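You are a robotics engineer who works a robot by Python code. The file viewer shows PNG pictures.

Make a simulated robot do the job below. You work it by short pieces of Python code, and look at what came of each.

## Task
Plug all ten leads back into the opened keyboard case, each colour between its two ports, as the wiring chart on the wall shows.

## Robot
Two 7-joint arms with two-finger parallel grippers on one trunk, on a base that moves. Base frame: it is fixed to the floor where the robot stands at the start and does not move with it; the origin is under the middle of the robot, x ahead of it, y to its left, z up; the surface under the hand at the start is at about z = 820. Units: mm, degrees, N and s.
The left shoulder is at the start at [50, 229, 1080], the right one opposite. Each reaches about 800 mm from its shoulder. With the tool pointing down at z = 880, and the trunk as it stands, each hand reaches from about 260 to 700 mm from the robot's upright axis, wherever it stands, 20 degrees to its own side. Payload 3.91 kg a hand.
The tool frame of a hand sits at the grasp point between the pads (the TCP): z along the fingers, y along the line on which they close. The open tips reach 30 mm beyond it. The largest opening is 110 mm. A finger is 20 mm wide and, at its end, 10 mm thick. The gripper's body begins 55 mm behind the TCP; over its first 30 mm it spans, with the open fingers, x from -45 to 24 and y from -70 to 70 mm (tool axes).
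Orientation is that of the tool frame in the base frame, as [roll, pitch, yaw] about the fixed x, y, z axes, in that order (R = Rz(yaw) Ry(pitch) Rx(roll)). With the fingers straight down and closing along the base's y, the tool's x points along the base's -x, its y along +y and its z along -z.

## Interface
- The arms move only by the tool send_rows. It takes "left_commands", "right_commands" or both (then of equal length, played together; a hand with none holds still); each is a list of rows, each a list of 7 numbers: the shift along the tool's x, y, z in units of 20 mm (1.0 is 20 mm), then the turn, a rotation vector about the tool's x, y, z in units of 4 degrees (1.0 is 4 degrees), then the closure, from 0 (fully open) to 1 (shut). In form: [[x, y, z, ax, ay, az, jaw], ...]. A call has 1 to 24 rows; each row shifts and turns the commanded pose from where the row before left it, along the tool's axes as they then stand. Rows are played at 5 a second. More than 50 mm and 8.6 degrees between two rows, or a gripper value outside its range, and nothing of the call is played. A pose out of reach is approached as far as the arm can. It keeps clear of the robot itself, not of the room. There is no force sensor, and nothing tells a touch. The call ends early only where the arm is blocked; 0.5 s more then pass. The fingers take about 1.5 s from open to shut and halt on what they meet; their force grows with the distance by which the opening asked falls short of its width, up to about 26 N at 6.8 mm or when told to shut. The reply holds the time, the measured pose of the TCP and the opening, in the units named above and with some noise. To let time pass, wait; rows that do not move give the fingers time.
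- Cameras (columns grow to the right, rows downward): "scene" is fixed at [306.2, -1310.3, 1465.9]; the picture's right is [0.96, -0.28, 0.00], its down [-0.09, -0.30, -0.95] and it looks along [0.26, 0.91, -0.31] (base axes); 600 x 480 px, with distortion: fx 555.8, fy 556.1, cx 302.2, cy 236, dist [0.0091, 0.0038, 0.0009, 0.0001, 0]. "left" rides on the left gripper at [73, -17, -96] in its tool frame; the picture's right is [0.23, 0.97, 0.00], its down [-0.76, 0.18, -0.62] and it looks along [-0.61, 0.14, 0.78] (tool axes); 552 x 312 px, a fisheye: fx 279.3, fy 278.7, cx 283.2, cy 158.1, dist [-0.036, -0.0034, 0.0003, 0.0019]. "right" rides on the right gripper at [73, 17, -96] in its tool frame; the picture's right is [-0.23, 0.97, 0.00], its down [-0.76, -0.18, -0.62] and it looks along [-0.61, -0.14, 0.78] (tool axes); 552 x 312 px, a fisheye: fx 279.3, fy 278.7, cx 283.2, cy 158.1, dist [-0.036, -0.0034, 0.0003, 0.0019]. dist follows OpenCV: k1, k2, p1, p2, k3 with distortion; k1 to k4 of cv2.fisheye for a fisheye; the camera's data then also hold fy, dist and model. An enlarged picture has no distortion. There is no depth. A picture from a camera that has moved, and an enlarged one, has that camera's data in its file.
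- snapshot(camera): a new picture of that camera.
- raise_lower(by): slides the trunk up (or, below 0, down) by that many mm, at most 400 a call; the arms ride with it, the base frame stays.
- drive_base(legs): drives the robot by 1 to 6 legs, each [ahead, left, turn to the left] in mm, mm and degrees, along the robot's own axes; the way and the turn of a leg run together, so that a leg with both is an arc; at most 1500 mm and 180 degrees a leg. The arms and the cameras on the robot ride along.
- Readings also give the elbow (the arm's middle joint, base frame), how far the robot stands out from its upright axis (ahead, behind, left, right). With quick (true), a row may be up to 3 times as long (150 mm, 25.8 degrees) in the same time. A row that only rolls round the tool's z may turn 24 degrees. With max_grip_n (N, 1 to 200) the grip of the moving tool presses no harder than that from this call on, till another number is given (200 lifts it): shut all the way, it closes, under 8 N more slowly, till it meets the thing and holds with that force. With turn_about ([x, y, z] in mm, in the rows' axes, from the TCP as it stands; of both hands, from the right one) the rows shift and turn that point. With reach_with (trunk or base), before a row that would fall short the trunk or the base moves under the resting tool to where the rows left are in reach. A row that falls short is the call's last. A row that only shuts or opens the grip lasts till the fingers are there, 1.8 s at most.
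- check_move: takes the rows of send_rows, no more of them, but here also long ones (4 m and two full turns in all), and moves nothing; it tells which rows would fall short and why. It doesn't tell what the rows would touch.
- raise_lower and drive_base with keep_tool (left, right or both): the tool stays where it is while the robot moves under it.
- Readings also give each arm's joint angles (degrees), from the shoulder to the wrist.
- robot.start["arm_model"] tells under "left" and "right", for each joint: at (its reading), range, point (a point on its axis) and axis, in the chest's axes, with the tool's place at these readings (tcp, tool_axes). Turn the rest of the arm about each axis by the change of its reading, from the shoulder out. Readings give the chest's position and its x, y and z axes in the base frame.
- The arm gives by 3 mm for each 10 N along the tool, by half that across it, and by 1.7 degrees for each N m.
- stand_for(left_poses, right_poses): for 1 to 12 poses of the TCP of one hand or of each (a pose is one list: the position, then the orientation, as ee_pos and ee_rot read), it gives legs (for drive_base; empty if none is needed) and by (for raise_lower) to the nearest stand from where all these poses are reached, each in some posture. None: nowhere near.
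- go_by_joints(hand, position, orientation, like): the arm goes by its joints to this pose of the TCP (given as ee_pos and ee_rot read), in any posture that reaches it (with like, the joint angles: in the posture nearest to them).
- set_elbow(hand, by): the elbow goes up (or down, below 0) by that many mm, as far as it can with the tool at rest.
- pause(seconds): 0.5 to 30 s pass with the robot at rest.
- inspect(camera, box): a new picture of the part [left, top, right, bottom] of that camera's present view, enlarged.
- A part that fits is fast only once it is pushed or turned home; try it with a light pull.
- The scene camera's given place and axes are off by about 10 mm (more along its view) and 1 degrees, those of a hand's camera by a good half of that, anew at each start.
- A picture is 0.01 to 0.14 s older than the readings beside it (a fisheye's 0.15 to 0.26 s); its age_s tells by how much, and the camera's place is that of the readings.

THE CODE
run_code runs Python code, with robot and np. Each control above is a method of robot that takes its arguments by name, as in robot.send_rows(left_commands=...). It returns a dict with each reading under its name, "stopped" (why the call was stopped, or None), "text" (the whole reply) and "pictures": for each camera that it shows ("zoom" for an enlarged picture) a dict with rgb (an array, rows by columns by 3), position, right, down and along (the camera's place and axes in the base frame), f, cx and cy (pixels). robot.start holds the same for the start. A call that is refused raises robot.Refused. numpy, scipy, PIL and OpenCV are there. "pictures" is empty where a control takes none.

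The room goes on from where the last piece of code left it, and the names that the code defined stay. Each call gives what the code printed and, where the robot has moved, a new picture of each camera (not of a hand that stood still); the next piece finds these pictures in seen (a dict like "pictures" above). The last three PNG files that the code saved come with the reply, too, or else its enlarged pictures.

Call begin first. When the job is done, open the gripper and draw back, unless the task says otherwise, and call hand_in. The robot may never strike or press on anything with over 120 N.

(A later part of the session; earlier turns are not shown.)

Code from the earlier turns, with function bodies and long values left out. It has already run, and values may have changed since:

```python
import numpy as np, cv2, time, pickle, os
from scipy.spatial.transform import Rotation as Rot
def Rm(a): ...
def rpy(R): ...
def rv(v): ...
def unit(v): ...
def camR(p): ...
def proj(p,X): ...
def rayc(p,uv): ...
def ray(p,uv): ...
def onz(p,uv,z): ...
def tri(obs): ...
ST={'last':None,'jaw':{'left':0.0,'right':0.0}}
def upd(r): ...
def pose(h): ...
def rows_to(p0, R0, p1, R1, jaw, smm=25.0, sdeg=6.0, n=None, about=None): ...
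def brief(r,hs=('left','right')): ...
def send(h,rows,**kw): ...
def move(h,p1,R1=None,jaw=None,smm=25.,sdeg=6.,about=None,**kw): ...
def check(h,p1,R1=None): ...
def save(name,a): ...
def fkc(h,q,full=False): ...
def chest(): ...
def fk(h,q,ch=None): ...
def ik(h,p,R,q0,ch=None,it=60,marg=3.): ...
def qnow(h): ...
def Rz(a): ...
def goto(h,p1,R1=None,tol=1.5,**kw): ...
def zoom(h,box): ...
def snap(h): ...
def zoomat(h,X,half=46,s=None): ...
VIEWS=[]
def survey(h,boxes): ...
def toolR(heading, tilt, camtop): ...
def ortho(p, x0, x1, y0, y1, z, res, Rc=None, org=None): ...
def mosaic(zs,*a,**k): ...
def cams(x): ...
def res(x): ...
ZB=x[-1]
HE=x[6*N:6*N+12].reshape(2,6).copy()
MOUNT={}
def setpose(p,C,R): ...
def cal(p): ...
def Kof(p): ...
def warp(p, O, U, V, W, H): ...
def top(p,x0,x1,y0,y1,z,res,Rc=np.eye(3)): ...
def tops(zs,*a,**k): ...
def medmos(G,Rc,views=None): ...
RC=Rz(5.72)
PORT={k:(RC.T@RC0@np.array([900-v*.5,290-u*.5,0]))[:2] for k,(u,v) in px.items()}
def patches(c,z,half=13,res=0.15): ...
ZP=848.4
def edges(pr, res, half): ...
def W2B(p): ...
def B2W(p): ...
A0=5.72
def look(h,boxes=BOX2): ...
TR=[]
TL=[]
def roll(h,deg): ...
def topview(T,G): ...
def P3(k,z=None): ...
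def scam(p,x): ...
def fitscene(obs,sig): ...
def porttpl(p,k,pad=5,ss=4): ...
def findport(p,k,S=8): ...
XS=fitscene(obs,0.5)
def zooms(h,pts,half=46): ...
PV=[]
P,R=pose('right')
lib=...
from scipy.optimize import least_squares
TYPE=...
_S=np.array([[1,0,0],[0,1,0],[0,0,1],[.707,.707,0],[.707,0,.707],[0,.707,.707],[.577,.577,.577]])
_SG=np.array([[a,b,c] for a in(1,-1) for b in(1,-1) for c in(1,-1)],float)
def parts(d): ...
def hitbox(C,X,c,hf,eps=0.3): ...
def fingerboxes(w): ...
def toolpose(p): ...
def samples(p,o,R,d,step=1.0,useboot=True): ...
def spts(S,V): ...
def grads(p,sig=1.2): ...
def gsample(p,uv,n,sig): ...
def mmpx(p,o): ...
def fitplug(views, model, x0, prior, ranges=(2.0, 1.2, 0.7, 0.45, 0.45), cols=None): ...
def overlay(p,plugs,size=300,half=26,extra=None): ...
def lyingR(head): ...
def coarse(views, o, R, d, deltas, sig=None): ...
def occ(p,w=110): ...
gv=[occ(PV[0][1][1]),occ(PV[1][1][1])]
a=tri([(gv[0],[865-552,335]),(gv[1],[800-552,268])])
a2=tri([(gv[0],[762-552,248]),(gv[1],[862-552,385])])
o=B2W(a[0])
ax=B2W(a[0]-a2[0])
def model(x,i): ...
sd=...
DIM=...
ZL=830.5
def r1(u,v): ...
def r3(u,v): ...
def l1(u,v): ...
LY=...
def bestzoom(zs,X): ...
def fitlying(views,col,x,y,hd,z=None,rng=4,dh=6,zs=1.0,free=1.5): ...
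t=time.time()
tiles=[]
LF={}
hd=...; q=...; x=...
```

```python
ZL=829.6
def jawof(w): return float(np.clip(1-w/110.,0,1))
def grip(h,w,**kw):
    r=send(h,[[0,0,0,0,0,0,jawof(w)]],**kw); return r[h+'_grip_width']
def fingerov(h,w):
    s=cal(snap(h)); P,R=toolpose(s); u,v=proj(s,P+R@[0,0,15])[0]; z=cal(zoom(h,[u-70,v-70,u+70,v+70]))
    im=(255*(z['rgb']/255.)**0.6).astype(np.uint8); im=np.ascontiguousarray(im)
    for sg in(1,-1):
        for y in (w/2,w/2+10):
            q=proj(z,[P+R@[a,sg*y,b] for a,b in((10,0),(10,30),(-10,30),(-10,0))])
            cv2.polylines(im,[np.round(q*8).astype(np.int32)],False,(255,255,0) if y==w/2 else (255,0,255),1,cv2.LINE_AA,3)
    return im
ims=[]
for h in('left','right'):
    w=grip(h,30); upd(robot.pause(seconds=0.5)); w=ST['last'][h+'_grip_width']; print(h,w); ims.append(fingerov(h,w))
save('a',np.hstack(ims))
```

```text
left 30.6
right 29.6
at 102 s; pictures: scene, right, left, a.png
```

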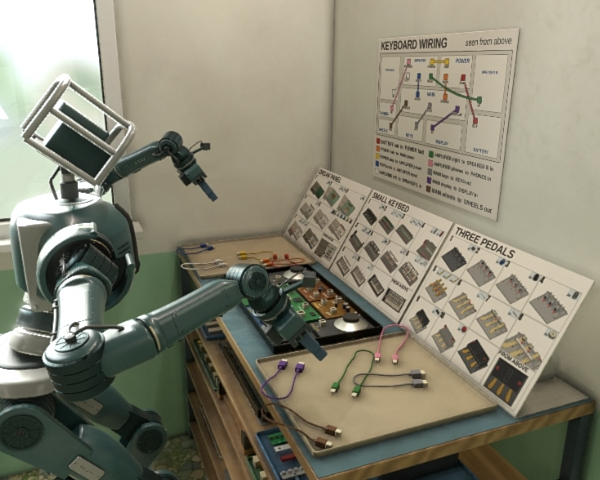

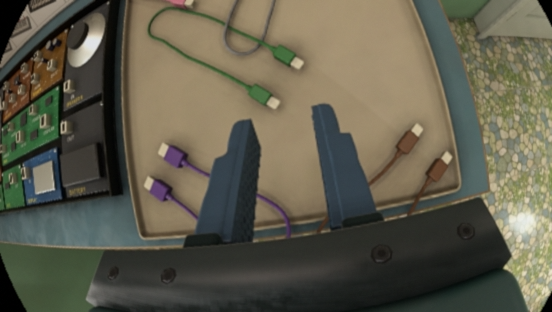

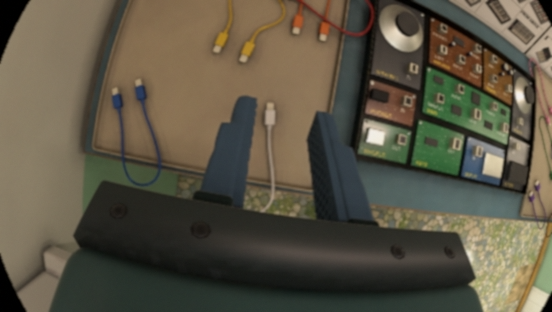

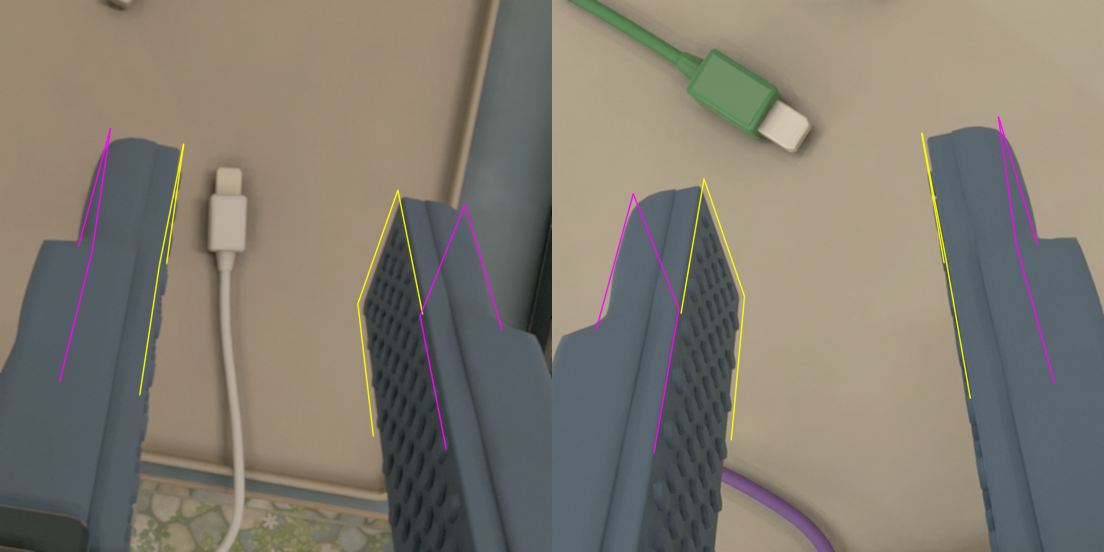

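```python
lib=r'''
EST={}
def upd(r):
    if 'left_ee_pos' in r: ST['last']=r
    return r
def meas(h):
    r=ST['last']; return np.array(r[h+'_ee_pos'],float),Rm(r[h+'_ee_rot'])
def sync():
    for h in('left','right'): EST[h]=meas(h)
def pose(h): return EST[h][0].copy(),EST[h][1].copy()
def send(h,rows,free=True,**kw):
    r=None
    for i in range(0,len(rows),24):
        rr=rows[i:i+24]; r=upd(robot.send_rows(**{h+'_commands':rr},**kw)); ST['jaw'][h]=rr[-1][6]
        p,R=EST[h]; p0=p
        for a in rr: p=p+R@np.array(a[:3])*20; R=R@rv(np.array(a[3:6])*4)
        pm,Rme=meas(h); bad=[l for l in r['text'].split('\n') if 'reach' in l or 'short' in l]
        k=min(0.5,np.linalg.norm(p-p0)/150) if free else 0
        if bad or r['stopped'] or (free and np.linalg.norm(pm-p)>4.5): k=1; print('  !!',h,r['stopped'],bad,'off',pm-p)
        EST[h]=(p+k*(pm-p),R@Rot.from_rotvec(k*Rot.from_matrix(R.T@Rme).as_rotvec()).as_matrix())
        ST['bad']=bool(bad or r['stopped'])
        if ST['bad']: break
    return r
def goto(h,p1,R1=None,**kw): return move(h,p1,R1,**kw)
def zoom(h,box):
    z=robot.inspect(camera=h,box=[int(round(b)) for b in box])['pictures']['zoom']; z['hand']=h
    if h!='scene': z['P'],z['R']=meas(h); z['q']=qnow(h); z['E']=pose(h)
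    return z
def snap(h):
    z=robot.snapshot(camera=h)['pictures'][h]; z['hand']=h
    if h!='scene': z['P'],z['R']=meas(h); z['q']=qnow(h); z['E']=pose(h)
    return z
def cal(p):
    h=p['hand']
    if h=='scene': return scam(p,XS)
    he=HE[0 if h=='left' else 1]; R=camR(p); C1=p['position']+R@he[:3]; R1=R@rv(he[3:])
    C2=p['P']+p['R']@MOUNT[h][0]; C3=p['E'][0]+p['R']@MOUNT[h][0]
    q=setpose(p,0.45*C1+0.2*C2+0.35*C3,R1); P,Rt=toolpose(q); q['occ']=[(P,Rt,ST['last'][h+'_grip_width'])]
    return q
def settle(t=0.5): return upd(robot.pause(seconds=t))
def drive(legs,**kw):
    r=upd(robot.drive_base(legs=[[float(a) for a in l] for l in legs],**kw)); sync()
    b=r['robot x, y, heading']; print('  base W',B2W([b[0],b[1],0])[:2],'hd %.1f'%(b[2]-A0),'stopped',r['stopped']); return r
def driveto(x,y,hd=0):
    b=ST['last']['robot x, y, heading']; d=Rz(b[2]).T@(W2B([x,y,0])-[b[0],b[1],0]); t=hd+A0-b[2]
    legs=[[d[0],d[1],0]]+([[0,0,t]] if abs(t)>0.7 else [])
    return drive(legs)
def gpoint(th,back=13.5,up=4.9):
    t=np.radians(th); a=np.array([np.cos(t),0,np.sin(t)]); u=np.array([np.sin(t),0,-np.cos(t)])
    return np.array([-10,0,30.])+back*a+up*u
def pickpose(x,y,z,hd,th=50,**k):
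    R=toolR(A0+hd,th,True); return W2B([x,y,z])-R@gpoint(th,**k),R
def zoomon(h,X,half=46,s=None):
    s=s or cal(snap(h)); u,v=proj(s,X)[0]; H,W=s['rgb'].shape[:2]; hv=half*(0.8 if h=='scene' else 1)
    u=np.clip(u,half,W-half); v=np.clip(v,hv,H-hv)
    return cal(zoom(h,[u-half,v-hv,u+half,v+hv]))
def show(hs=('left','right')):
    r=ST['last']
    for h in hs:
        p,R=meas(h); z=B2W(R[:,2]); print('  ',h,'W',B2W(p),'tilt %.0f head %.0f'%(np.degrees(np.arccos(-z[2])),np.degrees(np.arctan2(z[1],z[0]))),'w',r[h+'_grip_width'],'q',r[h+'_joint angles'],'elbW',B2W(r[h+'_elbow']))
'''
open('/workdir/lib7.py','w').write(lib); exec(lib); sync()
driveto(178,5,0); show()
x=LF['white',1]; P,R=pickpose(x[0],x[1],ZL,x[3])
print(check('left',P+[0,0,45],R)); print(check('left',P,R))
goto('left',P+[0,0,120],R); goto('left',P+[0,0,45],R); settle(); show(['left'])
z=zoomon('left',W2B([x[0],x[1],ZL])); xx,q,ims=fitlying([z],'white',x[0],x[1],x[3],zs=2); print(xx,q); save('a',cv2.resize(ims[0],None,fx=2,fy=2))
```

```text
base W [174.92   6.5 ] hd -0.6 stopped None
   left W [ 605.84  388.55 1081.4 ] tilt 35 head 0 w 30.6 q [126.8, 84.4, -95.8, 117.8, -92.0, 86.6, 34.0] elbW [ 271.39  539.14 1103.5 ]
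   right W [ 606.21 -447.55  958.9 ] tilt 40 head -0 w 29.6 q [131.2, 99.4, -121.0, 119.1, -105.6, 64.2, 22.6] elbW [ 201.32 -532.62 1043.7 ]
every row is in reach
every row is in reach
   left W [574.67 383.33 897.  ] tilt 50 head 8 w 30.6 q [107.6, 101.8, -120.1, 140.2, -146.5, 55.8, 65.6] elbW [ 189.95  541.87 1051.2 ]
[602.64 387.65 831.16   8.57  -0.02   0.5 ] [(108, 0.92)]
at 107 s; pictures: scene, right, left, a.png
```

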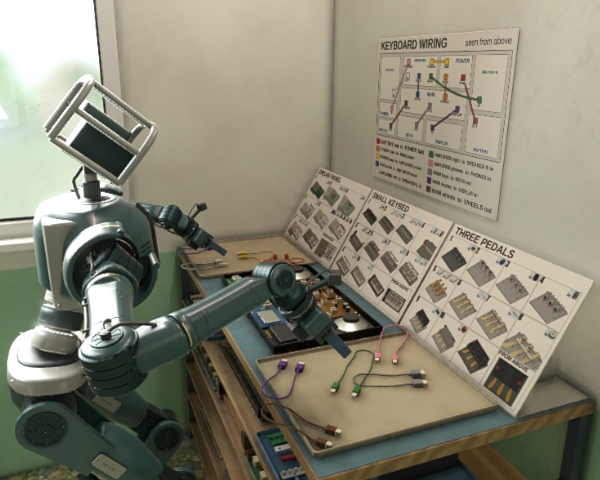

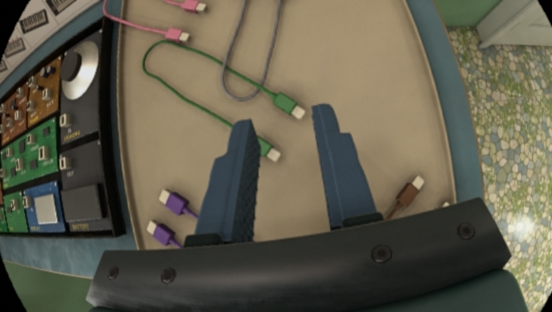

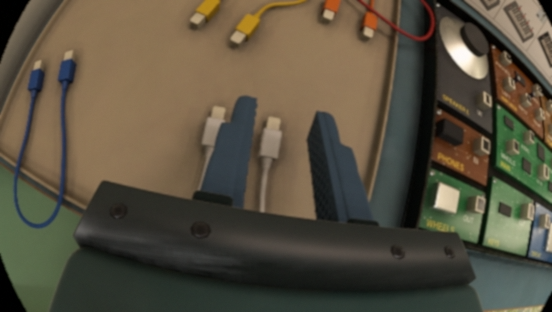

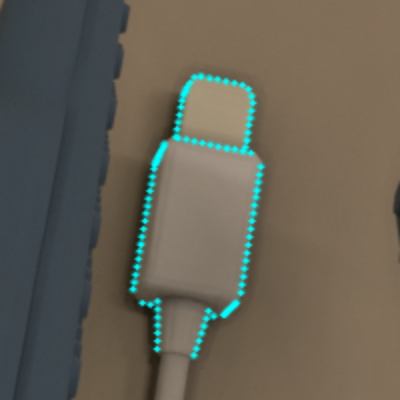

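```python
def inhand(h,col,g0=None,views=None,prior=(3,1,3,8,2,2),search=True):
    # plug pose in the tool frame: shoulder (3), then rotation; g0=(o,R) in the tool frame
    d=DIM[TYPE[col]]; o0,R0=g0
    if views is None:
        s=cal(snap(h)); P,R=toolpose(s); views=[zoomon(h,P+R@(o0+R0@[0,0,-5]),s=s)]
    P,R=toolpose(views[0])
    if search:
        ds=[(P+R@(o0+[a,0,b]),R@rv([0,c,0])@R0) for a in np.arange(-4,4.1,.8) for b in np.arange(-4,4.1,.8) for c in np.arange(-12,12.1,3)]
        o,RR=ds[int(np.argmax(coarse(views[:1],P+R@o0,R@R0,d,ds)))]; o0=R.T@(o-P); R0=R.T@RR
    def model(x,i): return P+R@(o0+x[:3])+(x[6:9] if i else 0),R@rv([x[4],x[3],x[5]])@R0,d
    x,q,sd=fitplug(views,model,np.zeros(9),np.r_[prior,1,1,1])
    o=o0+x[:3]; RR=rv([x[4],x[3],x[5]])@R0; a=RR[:,2]
    print('  in hand',o,'axis tilt %.1f side %.1f'%(np.degrees(np.arctan2(a[0],a[2])),np.degrees(np.arcsin(a[1]))),q,'sd',sd[:6])
    return (o,RR),[overlay(p,[model(x,i)],300) for i,p in enumerate(views)]
P,R=pickpose(xx[0],xx[1],ZL,xx[3])
goto('left',P+[0,0,8],R,smm=10); settle()
z=zoomon('left',W2B([xx[0],xx[1],ZL])); x2,q,ims=fitlying([z],'white',xx[0],xx[1],xx[3],zs=0.5,rng=2); print(x2,q)
Pt,Rt=toolpose(z); Pg,Rg=pickpose(x2[0],x2[1],ZL,x2[3]); print('left to go',B2W(Pg-Pt),rpy(Rt.T@Rg))
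P0,R0=pose('left'); goto('left',P0+(Pg-Pt),R0@Rt.T@Rg,smm=4); settle()
print(grip('left',0)); settle(); show(['left'])
g0=(gpoint(50),Rg.T@lyingR(x2[3])); GL,im2=inhand('left','white',g0)
save('a',np.hstack([cv2.resize(ims[0],(300,300))]+im2))
```

```text
[603.34 387.88 829.85   8.6    0.15   0.7 ] [(107, 0.96)]
left to go [ 0.2  -0.28 -7.34] [-0.26  0.05 -0.05]
11.8
   left W [573.39 383.66 854.1 ] tilt 50 head 9 w 11.8 q [103.2, 99.1, -127.0, 137.7, -159.2, 51.1, 74.6] elbW [ 203.24  543.05 1053.9 ]
  in hand [ 2.67  0.32 37.49] axis tilt 40.1 side 0.1 [(44, 0.91)] sd [0.51 0.17 1.05 0.89 1.11 1.08]
at 111 s; pictures: scene, left, a.png
```

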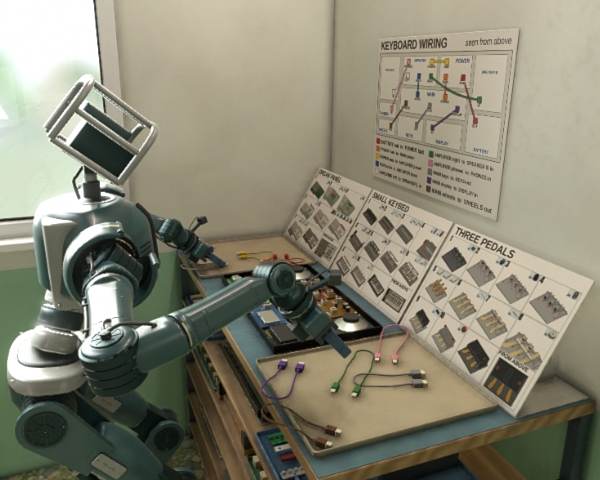

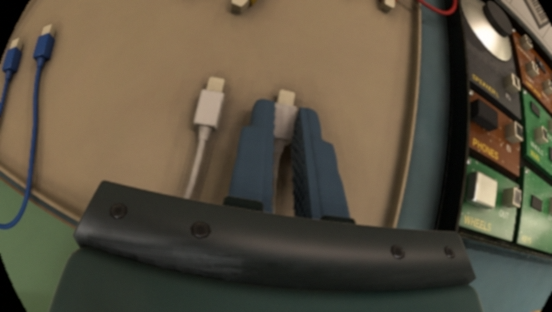

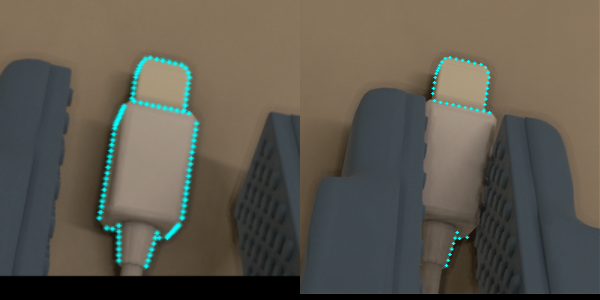

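```python
ims=[]
P,R=pose('left')
for d in ([20,0,40],[60,0,100]):
    goto('left',P+W2B(d),smm=12); settle(); ims.append(zoomon('scene',P+W2B([20,20,30]),half=55)['rgb'])
save('a',np.hstack(ims)); show(['left'])
```

```text
left W [632.59 383.66 951.9 ] tilt 50 head 9 w 11.8 q [110.6, 90.6, -110.7, 131.0, -132.4, 60.2, 61.0] elbW [ 249.23  541.66 1070.7 ]
at 115 s; pictures: scene, left, a.png
```

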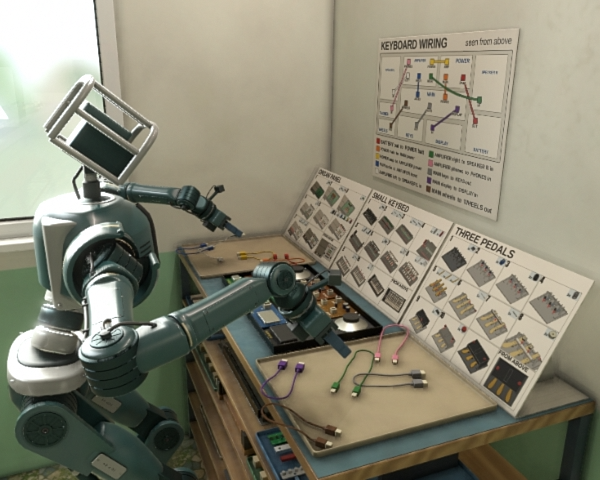

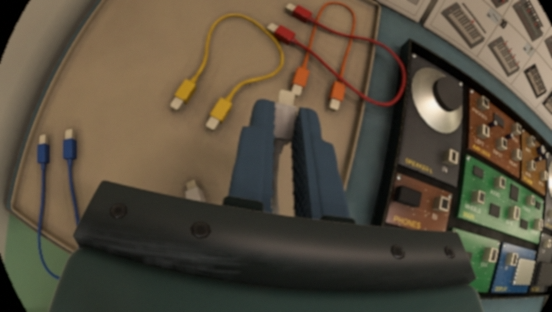

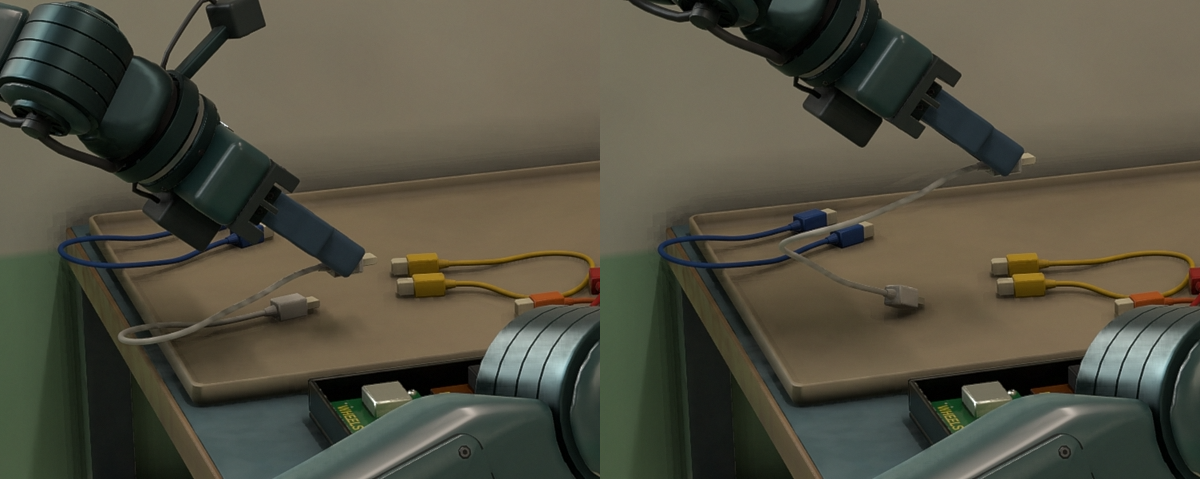

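```python
def insR(head,g):
    # tool orientation that puts the held plug tip-down with the fingers pointing to 'head' (case axes)
    o,Rp=g; a=Rp[:,2]; y=np.array([0,1,0.]); k=int(np.argmax(np.abs(Rp[:,:2].T@y))); c=Rp[:,k]*np.sign(Rp[1,k]); 
    n=np.cross(c,a); s=np.sign(n[2]) if abs(a[0])>0.1 else -np.sign(n[0])
    Hd=RC@Rz(head)@[1,0,0.]; Zd=np.array([0,0,-1.]); nW=s*Hd; cW=np.cross(Zd,nW)
    return np.c_[nW,cW,Zd]@np.c_[n,c,a].T
def inspose(xy,z,head,g):
    R=insR(head,g); return W2B([xy[0],xy[1],z])-R@g[0],R
P,R=inspose((680,400),990,-90,GL); print(rpy(R),B2W(R[:,2]),B2W(R[:,0]))
P0,R0=pose('left'); goto('left',P0+[0,0,70],smm=12)
c=check('left',P,R); print(c)
if 'short' not in c:
    goto('left',P,R,sdeg=4,about=GL[0]); settle(1); show(['left'])
    save('a',zoomon('scene',W2B([680,400,1000]),half=70)['rgb'])
```

```text
[-179.88   40.1    95.86] [-0.   -0.64 -0.76] [-0.    0.76 -0.64]
every row is in reach
   left W [ 680.16  422.11 1019.4 ] tilt 40 head -90 w 11.8 q [107.5, 62.7, -100.2, 57.4, -45.5, 99.8, 91.8] elbW [ 386.13  499.7  1118.1 ]
at 124 s; pictures: scene, left, a.png
```

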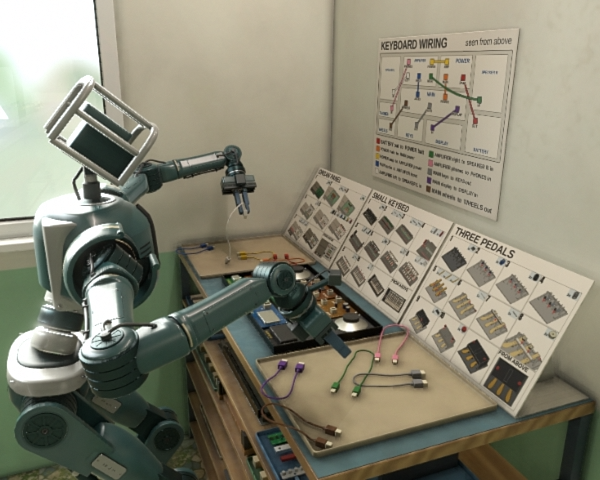

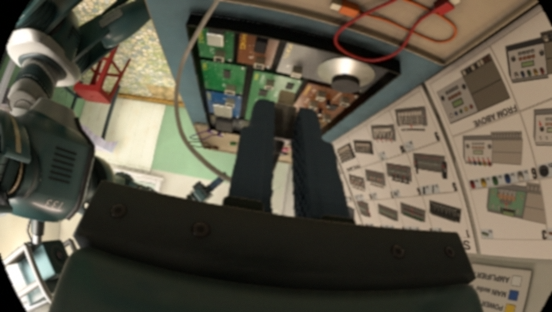

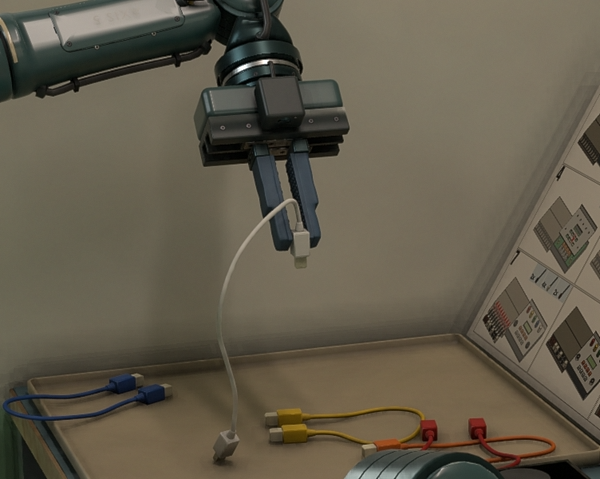

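```python
GL2,im2=inhand('left','white',GL)
P0,R0=pose('left'); goto('left',P0+[0,0,110],smm=12)
P,R=inspose((660,190),1130,-90,GL); print(check('left',P,R)); goto('left',P,R,smm=10)
def airR(head,phi=38): return toolR(A0+head,phi,False)
Rr=airR(90); Pr=W2B([590,40,985])-Rr@gpoint(52)
P0,R0=pose('right'); goto('right',P0+[0,0,70])
for q0 in ([110,20,-100,70,-70,90,-120],[110,20,-100,70,-70,90,120]): print(ik('right',Pr,Rr,q0))
print(check('right',Pr,Rr)); show()
save('a',np.hstack(im2+[cv2.resize(zoomon('scene',W2B([620,180,1040]),half=70)['rgb'],(375,300))]))
```

```text
in hand [ 2.47  0.4  38.13] axis tilt 40.2 side 0.5 [(44, 0.95)] sd [0.46 0.16 0.95 0.84 1.   1.06]
every row is in reach
(array([  81.87,   41.81,  -65.95,  114.92,  -86.85,   67.03, -169.  ]), np.float64(105.58922710063354), array([ 511.67, -327.51,  983.29]))
(array([104.5 ,  33.19, -91.44, 106.71, -64.13,  56.57, 159.63]), np.float64(0.008618538295947326), array([ 519.71, -329.11, 1146.78]))
every row is in reach
   left W [ 658.91  211.98 1161.3 ] tilt 40 head -90 w 11.8 q [120.4, 50.9, -94.0, 79.0, -40.9, 89.1, 127.9] elbW [ 413.18  459.71 1183.7 ]
   right W [ 606.23 -448.35 1030.5 ] tilt 40 head -0 w 29.6 q [132.2, 95.6, -110.6, 116.4, -98.4, 73.5, 21.3] elbW [ 215.96 -533.88 1064.2 ]
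at 133 s; pictures: scene, right, left, a.png
```

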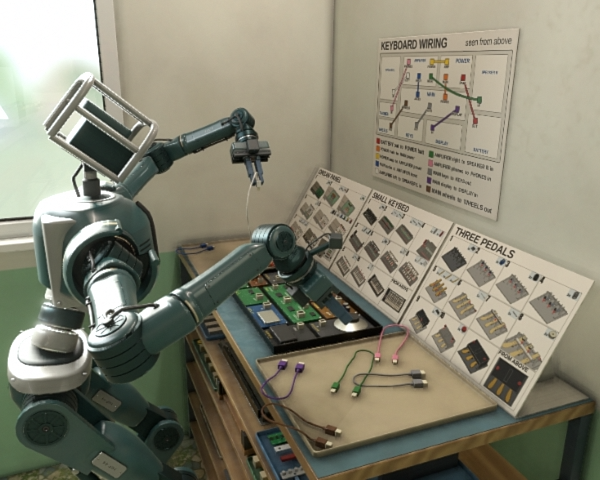

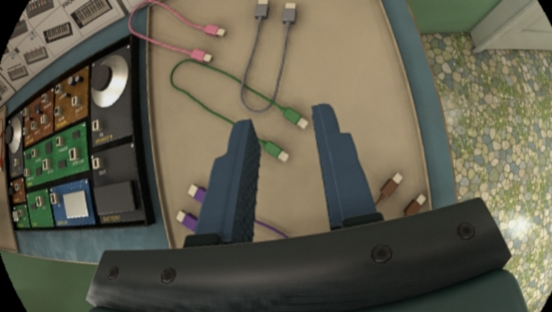

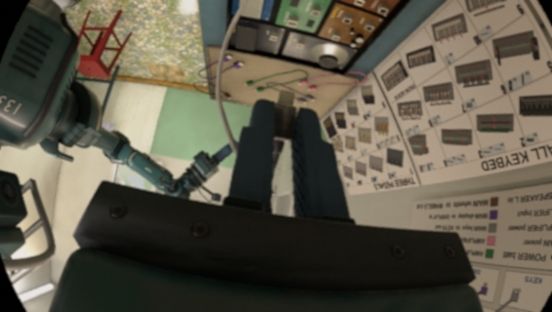

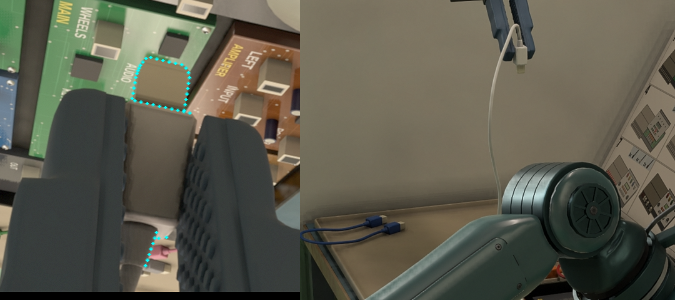

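```python
def flipq(q):
    q=np.array(q,float); q[4]+=180 if q[4]<0 else -180; q[5]=-q[5]; q[6]+=180 if q[6]<0 else -180; return q
def joints(h,P,R,like,dry=False):
    q,e,el=ik(h,P,R,like); qa=qnow(h); c,C=chest(); pts=[]
    for t in np.linspace(0,1,11):
        p,RR,pp,ax=fkc(h,qa+(q-qa)*t,True); pts+=[B2W(c+C@(p+RR@[0,0,30])),B2W(c+C@(p+RR@[100,0,-100]))]
    pts=np.array(pts); print('  joints',q,'err %.1f'%e,'path box',pts.min(0),pts.max(0))
    if dry: return
    r=upd(robot.go_by_joints(hand=h,position=[float(a) for a in P],orientation=[float(a) for a in rpy(R)],like=[float(a) for a in q])); EST[h]=meas(h)
    if r['stopped']: print('STOPPED',r['stopped'])
    return r
R=airR(60); P=W2B([620,-250,1060])
joints('right',P,R,[110,50,-95,100,110,-70,0],dry=True)
```

```text
joints [110.86  72.55 -89.82 109.78 116.81 -71.12 -21.72] err 0.0 path box [ 549.81 -455.37 1007.06] [ 753.21 -234.01 1268.66]
at 133 s; pictures: none, as the robot has not moved
```

```python
joints('right',P,R,[110,50,-95,100,110,-70,0])
R=airR(90); X=np.array([615,175,945.]); 
AV=[]
for off in ([0,-110,20],):
    P=W2B(X+off)-R@gpoint(52); c=check('right',P,R); print(c)
    goto('right',P,R); settle(1); show()
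    AV.append(zoomon('right',W2B(X),half=70))
AS=zoomon('scene',W2B(X),half=50)
```

```text
joints [110.86  72.55 -89.82 109.78 116.81 -71.12 -21.72] err 0.0 path box [ 549.81 -455.37 1007.06] [ 753.21 -234.01 1268.66]
every row is in reach
   left W [ 659.5   211.82 1159.2 ] tilt 40 head -90 w 11.8 q [121.6, 50.5, -95.8, 78.5, -39.9, 89.1, 127.5] elbW [ 411.28  460.9  1189.  ]
   right W [613.53  42.86 996.6 ] tilt 38 head 90 w 29.6 q [99.0, 27.8, -89.0, 100.1, 111.9, -57.5, -21.3] elbW [ 504.39 -356.45 1123.9 ]
at 142 s; pictures: scene, right, 389_zoom.png, 391_zoom.png
```

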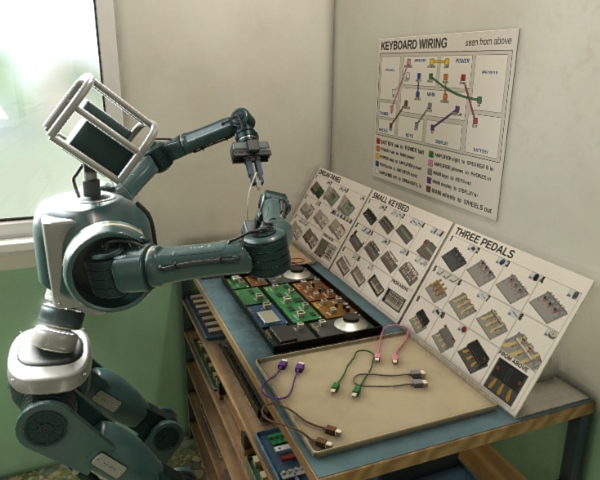

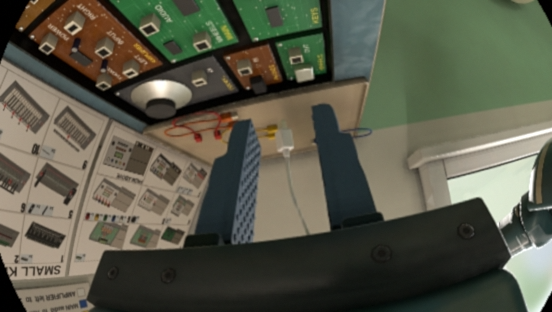

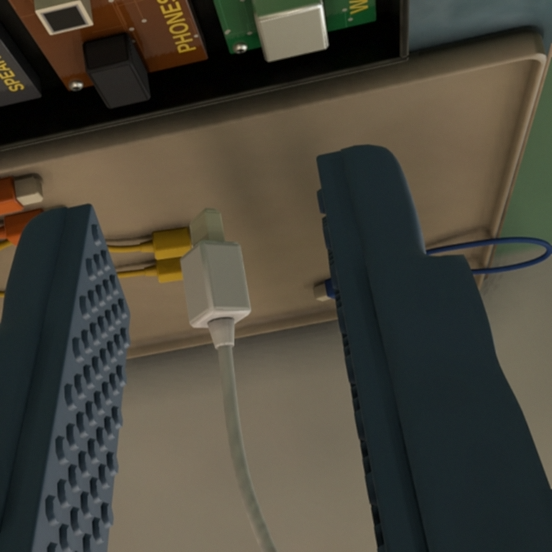

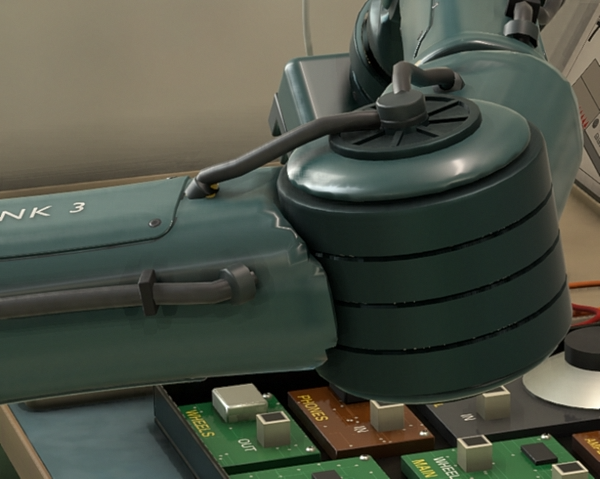

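```python
def hangR(tw,tx=0,ty=0):
    # tip-down plug, wide axis at 'tw' degrees from case x; leaning by tx,ty about case x,y
    return RC@rv([tx,ty,0])@Rz(tw)@np.diag([1,-1,-1.])
def fithang(views,col,X0,R0=None,rng=3,depth=(0,),prior=(6,6,6,10,10,10),off=0.7):
    d=DIM[TYPE[col]]; p=views[0]; C=camR(p); cands=[]
    Rs=[hangR(tw) for tw in range(0,180,15)] if R0 is None else [R0]
    for R in Rs:
        ry=unit(X0-p['position']); e1=unit(np.cross(ry,C[:,1])); e2=np.cross(ry,e1)
        ds=[(X0+a*e1+b*e2+c*ry,rv(ry*e)@R) for a in np.arange(-rng,rng+.1,1.) for b in np.arange(-rng,rng+.1,1.) for c in depth for e in range(-12,13,4)]
        sc=coarse(views[:1],X0,R,d,ds); cands.append((sc.max()/np.sqrt(len(samples(p,X0,R,d,step=1.5))+1),ds[int(np.argmax(sc))]))
    cands.sort(key=lambda a:-a[0]); best=None
    for s,(o0,Rr) in cands[:4]:
        def model(x,i): return o0+x[:3]+(x[3+3*i:6+3*i] if i else 0),rv(x[3:6])@Rr,d
        x,q,sd=fitplug(views,model,np.zeros(3+3*len(views)),np.r_[prior,np.full(3*len(views)-3,off)])
        sc=np.mean([b for a,b in q])
        if best is None or sc>best[0]: best=(sc,model(x,0)[:2],q,sd,[overlay(p,[model(x,i)],300) for i,p in enumerate(views)])
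    sc,(o,R),q,sd,ims=best; Rw=RC.T@R
    print('  hang',B2W(o),'axis',Rw[:,2],'twist %.1f'%(np.degrees(np.arctan2(Rw[1,0],Rw[0,0]))%180),q,'sd',sd[:6])
    return (o,R),ims
p=AV[0]; X0=p['position']+ray(p,[211,244])[0]*p['f']*19.6/75*0.95; print(B2W(X0))
hp,ims=fithang([p],'white',X0,depth=(-15,0,15),prior=(20,20,20,10,10,10))
for i in range(4):
    settle(0.6); z=zoomon('right',hp[0]); hp2,im=fithang([z],'white',hp[0],hp[1],prior=(10,10,10,10,10,10)); ims+=im
save('a',np.hstack(ims))
```

```text
[627.3  165.51 935.35]
  hang [629.36 177.64 932.04] axis [-0.01  0.01 -1.  ] twist 55.6 [(103, 0.83)] sd [0.08 1.25 0.45 1.3  0.33 1.3 ]
  hang [629.36 177.81 932.1 ] axis [-0.    0.01 -1.  ] twist 55.9 [(103, 0.84)] sd [0.08 1.17 0.43 1.24 0.33 1.18]
  hang [629.36 177.72 932.13] axis [-0.    0.02 -1.  ] twist 56.0 [(103, 0.85)] sd [0.08 1.19 0.43 1.21 0.33 1.18]
  hang [629.36 177.77 932.12] axis [-0.    0.01 -1.  ] twist 56.0 [(103, 0.84)] sd [0.08 1.18 0.43 1.27 0.34 1.19]
  hang [629.4  177.99 932.03] axis [-0.    0.01 -1.  ] twist 55.9 [(103, 0.84)] sd [0.08 1.16 0.42 1.22 0.33 1.19]
at 145 s; pictures: scene, a.png
```

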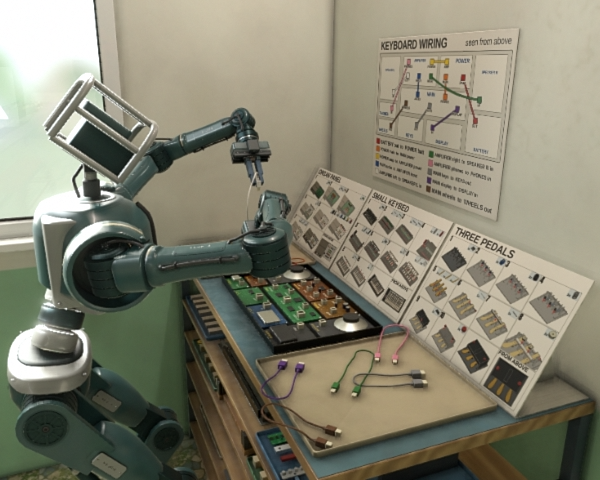

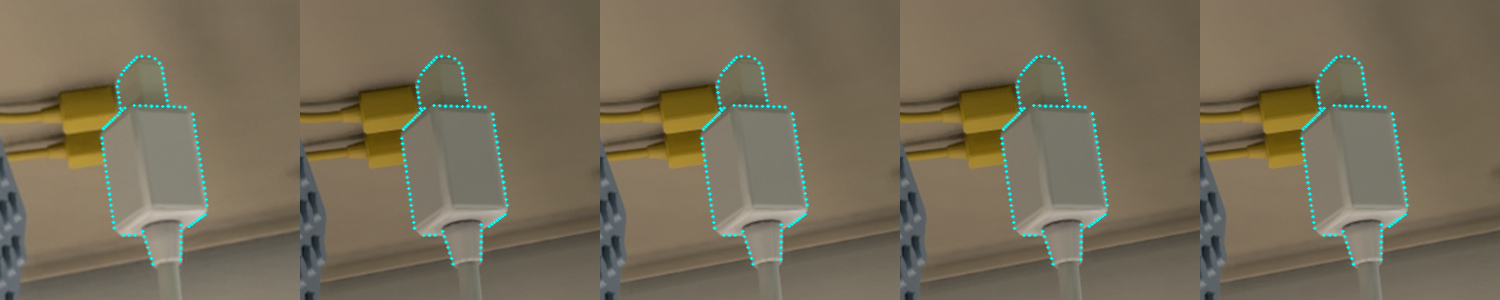

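```python
def airgrasp_pose(hp,pref,phi=38,faces=None,back=14,up=8):
    # tool pose that grasps the hanging plug hp with the fingers' heading nearest to pref
    o,Rp=hp; a=Rp[:,2]; Hd=RC@Rz(pref)@[1,0,0.]
    c=[(s*Rp[:,k]@Hd,k,s) for k in ((0,1) if faces is None else (faces,)) for s in(1,-1)]; _,k,s=max(c); n=s*Rp[:,k]
    t=np.radians(phi); z=np.cos(t)*a+np.sin(t)*n; x=np.sin(t)*a-np.cos(t)*n; R=np.c_[x,np.cross(z,x),z]
    return o-R@gpoint(90-phi,back,up),R,n,k
P,R,n,k=airgrasp_pose(hp2,60); print(B2W(n),k)
grip('right',40)
print(check('right',P-45*n,R)); goto('right',P-45*n,R,about=gpoint(52)); settle()
z2=zoomon('right',hp2[0]); 
for R0 in (hp2[1],hp2[1]@Rz(90)):
    hp3,im=fithang([z2,z],'white',hp2[0],R0,rng=4); save('a' if R0 is hp2[1] else 'b',np.hstack(im))
```

```text
[0.56 0.83 0.01] 0
every row is in reach
  hang [630.75 180.93 930.58] axis [-0.    0.01 -1.  ] twist 52.3 [(109, 0.9), (102, 0.78)] sd [0.39 0.61 0.25 0.56 0.29 0.53]
  hang [629.97 180.13 931.05] axis [-0.    0.02 -1.  ] twist 142.7 [(108, 0.7), (103, 0.72)] sd [0.42 0.6  0.25 0.77 0.37 0.73]
at 148 s; pictures: scene, right, a.png, b.png
```

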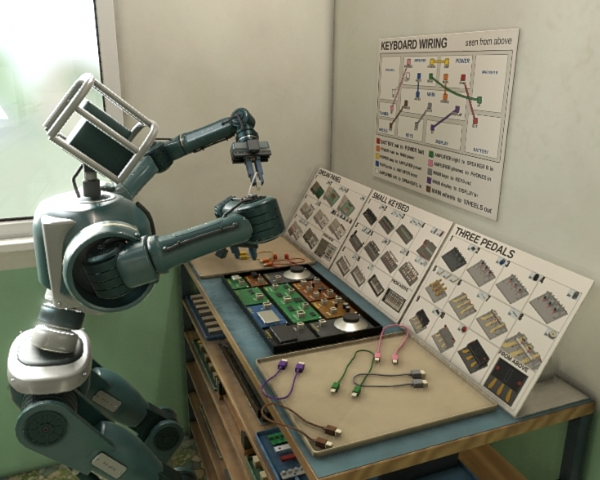

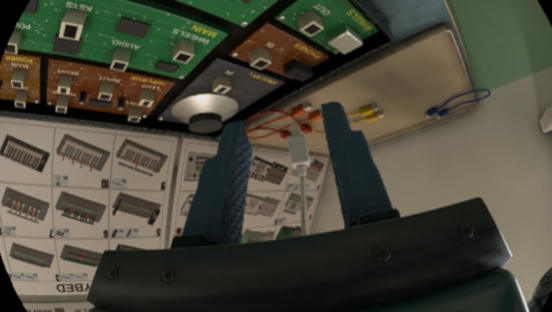

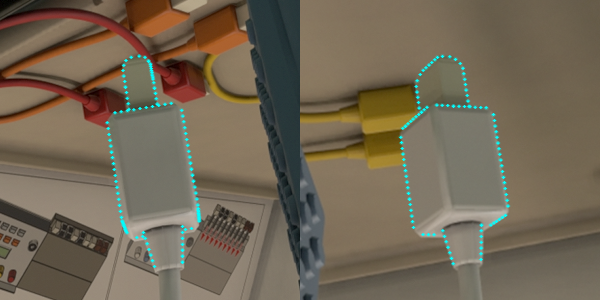

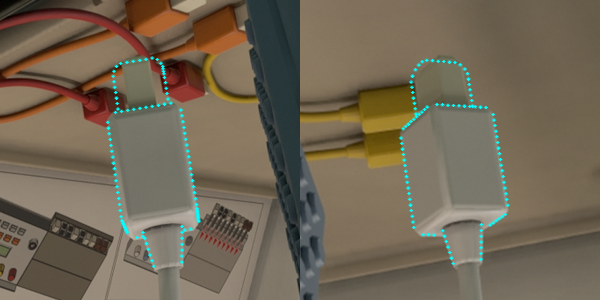

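```python
for d in DIM.values():
    for k in d: d[k]=round(d[k]*1.012,2)
hp3,im=fithang([z2,z],'white',hp2[0],hp2[1],rng=4)
def relgo(h,view,Pg,Rg,**kw):
    # move the tool by the difference between its pose in the picture and the goal
    Pt,Rt=toolpose(view); P0,R0=view['E']; return goto(h,P0+(Pg-Pt),Rg@Rt.T@R0,**kw)
P,R,n,k=airgrasp_pose(hp3,60); relgo('right',z2,P,R,smm=8); settle()
z3=zoomon('right',hp3[0]); hp4,im=fithang([z3,z2,z],'white',hp3[0],hp3[1],rng=3)
P,R,n,k=airgrasp_pose(hp4,60); Pt,Rt=toolpose(z3); print('rest',Rt.T@(P-Pt),rpy(Rt.T@R))
relgo('right',z3,P,R,smm=3); settle(); print(grip('right',0)); settle()
GR,im2=inhand('right','white',(R.T@(hp4[0]-P),R.T@hp4[1])); print(gpoint(52,14,8))
save('a',np.hstack(im[:1]+im2))
```

```text
hang [630.51 180.72 930.81] axis [ 0.01  0.02 -1.  ] twist 52.0 [(108, 0.77), (103, 0.71)] sd [0.39 0.61 0.24 0.62 0.29 0.57]
  hang [633.3  181.3  931.99] axis [ 0.    0.01 -1.  ] twist 49.4 [(99, 0.88), (109, 0.78), (103, 0.61)] sd [0.32 0.39 0.19 0.49 0.28 0.42]
rest [-4.56 -1.5   1.06] [1.9  0.25 2.01]
11.1
  in hand [-2.73  0.04 37.82] axis tilt 39.3 side -1.2 [(47, 0.87)] sd [0.72 0.19 1.18 1.9  0.84 0.74]
[ 4.92  0.   36.11]
at 152 s; pictures: scene, right, a.png
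```

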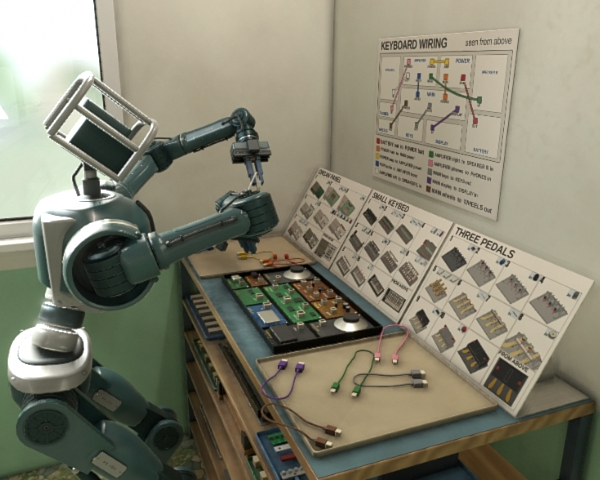

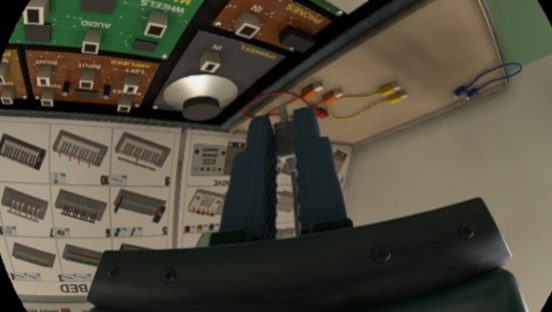

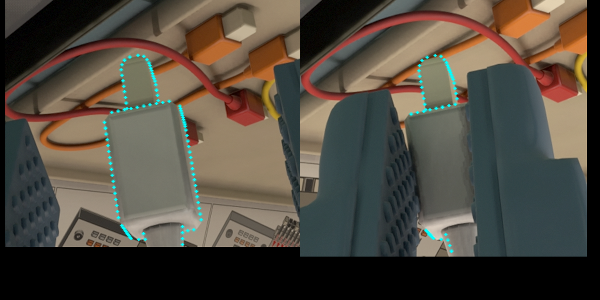

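```python
t=time.time()
MG=(565,845,-220,255); MR=0.25
st=[]
for v in VIEWS:
    im,ok=tops(v['zc'],*MG,ZB,MR,Rc=RC); g=cv2.cvtColor(im,cv2.COLOR_RGB2GRAY).astype(np.float32); g=np.log(g+20)
    g=g-cv2.GaussianBlur(g,(0,0),8); g[cv2.erode(ok.astype(np.uint8),np.ones((25,25),np.uint8))==0]=np.nan; st.append(g.astype(np.float16))
st=np.array(st); MOS=np.zeros(st.shape[1:],np.float32); MAD=MOS.copy()
for i in range(0,st.shape[1],100):
    a=st[:,i:i+100].astype(np.float32); m=np.nanmedian(a,0); MOS[i:i+100]=np.nan_to_num(m); MAD[i:i+100]=np.nan_to_num(np.nanmedian(np.abs(a-m),0),nan=1)
del st
Mb=cv2.GaussianBlur(MOS,(0,0),1.5); ev=cv2.cornerMinEigenVal(Mb,35,3); bad=cv2.blur(MAD,(45,45)); en=np.sqrt(cv2.blur(MOS**2,(45,45)))
mask=((bad<0.3*en)).astype(np.uint8); mask[:40]=0; mask[-40:]=0; mask[:,:40]=0; mask[:,-40:]=0
for k,c in PORT.items(): cv2.circle(mask,(int((MG[3]-c[1])/MR),int((MG[1]-c[0])/MR)),int(13/MR),0,-1)
PT=cv2.goodFeaturesToTrack(Mb,260,0.02,36,mask=mask,blockSize=25).reshape(-1,2).astype(int); print(len(PT),time.time()-t)
vis=cv2.cvtColor(np.clip(128+MOS*200,0,255).astype(np.uint8),cv2.COLOR_GRAY2RGB)
for u,v in PT: cv2.rectangle(vis,(u-22,v-22),(u+22,v+22),(255,255,0),2)
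save('a',cv2.resize(vis,None,fx=.45,fy=.45,interpolation=cv2.INTER_AREA))
lib=r'''
PLUGGED=set()
def boardobs(p,S=3.0):
    PW=np.c_[MG[1]-PT[:,1]*MR,MG[3]-PT[:,0]*MR,np.full(len(PT),ZB)]; PB=PW@RC.T
    uv=proj(p,PB); dep=(PB-p['position'])@camR(p)[:,2]; H,W=p['rgb'].shape[:2]
    sel=(dep>30)&(uv[:,0]>15)&(uv[:,0]<W-15)&(uv[:,1]>15)&(uv[:,1]<H-15)
    for (P,Rt,w) in p.get('occ',[]):
        for c,hf in fingerboxes(w): sel&=~hitbox(Rt.T@(p['position']-P),(PB-P)@Rt,c,hf)
    out=[]; s=int(S/MR); r=22; m=r+s+12
    for i in np.where(sel)[0]:
        u,v=PT[i]; im,ok=warp(p,W2B(PW[i]+[m*MR,m*MR,0]),RC@[0,-MR,0],RC@[-MR,0,0],2*m+1,2*m+1)
        if not ok[12:-12,12:-12].all(): continue
        g=np.log(cv2.cvtColor(im,cv2.COLOR_RGB2GRAY).astype(np.float32)+20); g[~ok]=g[ok].mean(); g=cv2.GaussianBlur(g-cv2.GaussianBlur(g,(0,0),8),(0,0),1.2)[12:-12,12:-12]
        c=cv2.matchTemplate(g,Mb[v-r:v+r+1,u-r:u+r+1],cv2.TM_CCOEFF_NORMED); j,k=np.unravel_index(np.argmax(c),c.shape)
        if c[j,k]<0.7 or not(0<k<2*s and 0<j<2*s): continue
        du=k-s+0.5*(c[j,k-1]-c[j,k+1])/(c[j,k-1]-2*c[j,k]+c[j,k+1]); dv=j-s+0.5*(c[j-1,k]-c[j+1,k])/(c[j-1,k]-2*c[j,k]+c[j+1,k])
        out.append((PB[i],proj(p,W2B(PW[i]-[dv*MR,du*MR,0]))[0]))
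    return out
def locate(views,S=3.5,quiet=False):
    # refine the (common) camera pose of these pictures on the case
    x=np.zeros(6)
    for it,SS in enumerate((S,1.2)):
        X=[];D=[]
        for p0 in views:
            p=scam(p0,x); ob=boardobs(p,SS)
            for k in PORT:
                if k in PLUGGED or (P3(k)-p['position'])@camR(p)[:,2]<40: continue
                uv=proj(p,P3(k))[0]
                if uv.min()<20 or uv.max()>530: continue
                f=findport(p,k,S=max(4,int(SS*0.7*mmpx(p,P3(k)))))
                if f is not None and f[1]>0.7: ob+=[(P3(k),f[0])]*2
            for a,b in ob: X.append(a); D.append(rayc(p0,b)[0])
        if len(X)<3: print('  locate: too few',len(X)); return views
        X=np.array(X); D=np.array(D); p0=views[0]; R0=camR(p0)
        def f(x):
            d=(X-p0['position']-x[:3])@(rv(x[3:])@R0); L=np.linalg.norm(d,axis=1)[:,None]; e=np.cross(d/L,D)/np.hypot(0.08/L,0.0004)
            e=e/np.sqrt(np.sqrt(1+(e**2).sum(1)/3))[:,None]
            return np.r_[e.ravel(),x/np.array([1.5,1.5,1.5,.1,.1,.1])]
        sol=least_squares(f,x,loss='soft_l1'); x=sol.x
    e=np.linalg.norm(sol.fun[:-6].reshape(-1,3),axis=1); sd=np.sqrt(np.diag(np.linalg.inv(sol.jac.T@sol.jac)))
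    if not quiet: print('  locate',views[0]['hand'],'n',len(X),'in',int((e<1.8).sum()),'shift W',B2W(x[:3]),x[3:],'sd',sd[:3])
    out=[]
    for p in views:
        q=scam(p,x)
        if 'occ' in p: P,Rt=toolpose(q); q['occ']=[(P,Rt,p['occ'][0][2])]
        out.append(q)
    return out
def move2(goals,smm=12.,sdeg=4.,about=None):
    about=about or {}
    n=max(len(rows_to(*pose(h),*goals[h],0,smm,sdeg,about=about.get(h))) for h in goals)
    rows={h:rows_to(*pose(h),*goals[h],ST['jaw'][h],n=n,about=about.get(h)) for h in goals}
    for i in range(0,n,24):
        r=upd(robot.send_rows(**{h+'_commands':rows[h][i:i+24] for h in goals}))
        bad=[l for l in r['text'].split('\n') if 'reach' in l or 'short' in l]; ST['bad']=bool(bad or r['stopped'])
        if ST['bad']: print('  !!',r['stopped'],bad); sync(); return r
    for h in goals:
        pm,Rme=meas(h); p,R=goals[h]; EST[h]=(0.5*(p+pm),R@Rot.from_rotvec(0.5*Rot.from_matrix(R.T@Rme).as_rotvec()).as_matrix())
    return r
def check2(goals):
    return robot.check_move(**{h+'_commands':rows_to(*pose(h),*goals[h],ST['jaw'][h],n=12) for h in goals})['text']
'''
open('/workdir/lib8.py','w').write(lib); exec(lib)
t=time.time(); vs=[cal(zoom('right',b)) for b in ([60,0,220,160],[170,0,330,160])]; vs=locate(vs); print(time.time()-t)
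```

```text
206 21.996461868286133
  locate right n 84 in 73 shift W [-0.12 -1.68 -0.42] [ 0.08 -0.04  0.04] sd [0.08 0.14 0.13]
3.0009353160858154
at 152 s; pictures: a.png
```

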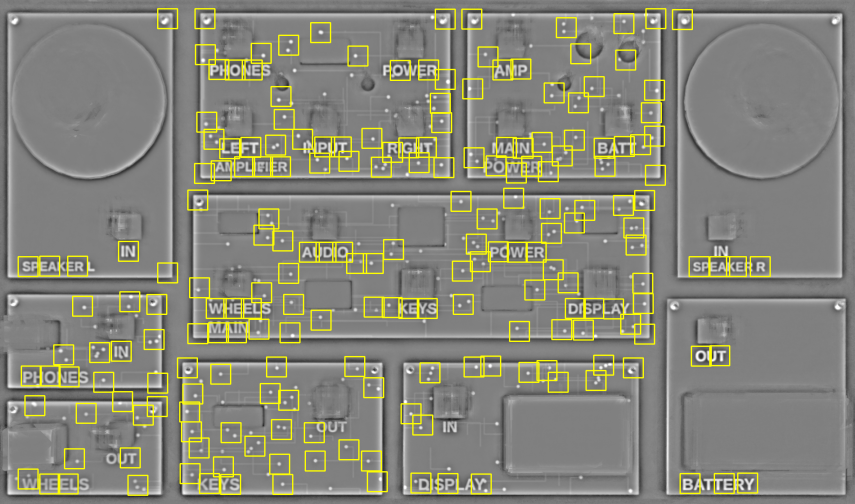

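```python
G={'left':GL2,'right':GR}
def both(l,r,**k):
    goals={'left':inspose(l[:2],l[2],l[3],G['left']),'right':inspose(r[:2],r[2],r[3],G['right'])}
    c=check2(goals)
    if 'every row' not in c: print(c); return False
    move2(goals,about={h:G[h][0] for h in G},**k); return not ST['bad']
ok=both((690,230,1020,-90),(680,90,940,25))
ok=ok and both((719.2,183.6,ZP+40,-90),(730,30,925,0))
settle(); show()
def hview(h,half=46):
    s=cal(snap(h)); P,R=toolpose(s); z=zoomon(h,P+R@G[h][0],half=half,s=s)
    return locate([z]+[cal(zoom(h,b)) for b in ([120,0,280,160],[280,0,440,160])])
vl=hview('left'); vr=hview('right')
Pt,Rt=toolpose(vl[0]); Xl=Pt+Rt@G['left'][0]; print(B2W(Xl))
zs=zoomon('scene',Xl,half=50); zr=zoomon('right',Xl); zr=setpose(zr,vr[0]['position'],camR(vr[0]))
save('a',np.hstack([vl[0]['rgb'],zr['rgb']])); save('b',zs['rgb'])
```

```text
left W [717.36 204.52 919.6 ] tilt 40 head -90 w 11.8 q [94.8, 49.4, -100.6, 78.2, -47.7, 67.1, 109.1] elbW [ 448.05  454.71 1095.6 ]
   right W [704.76  28.6  951.9 ] tilt 39 head 2 w 11.1 q [108.4, 9.3, -107.4, 95.9, 66.1, -71.1, 93.7] elbW [ 518.11 -258.53 1173.4 ]
  locate left n 97 in 85 shift W [-0.56 -1.28  0.65] [-0.04  0.01 -0.01] sd [0.09 0.06 0.09]
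  locate right n 89 in 83 shift W [-0.55 -0.22  0.68] [0.04 0.02 0.08] sd [0.09 0.12 0.12]
[717.77 181.53 889.08]
at 158 s; pictures: scene, right, left, a.png, b.png
```

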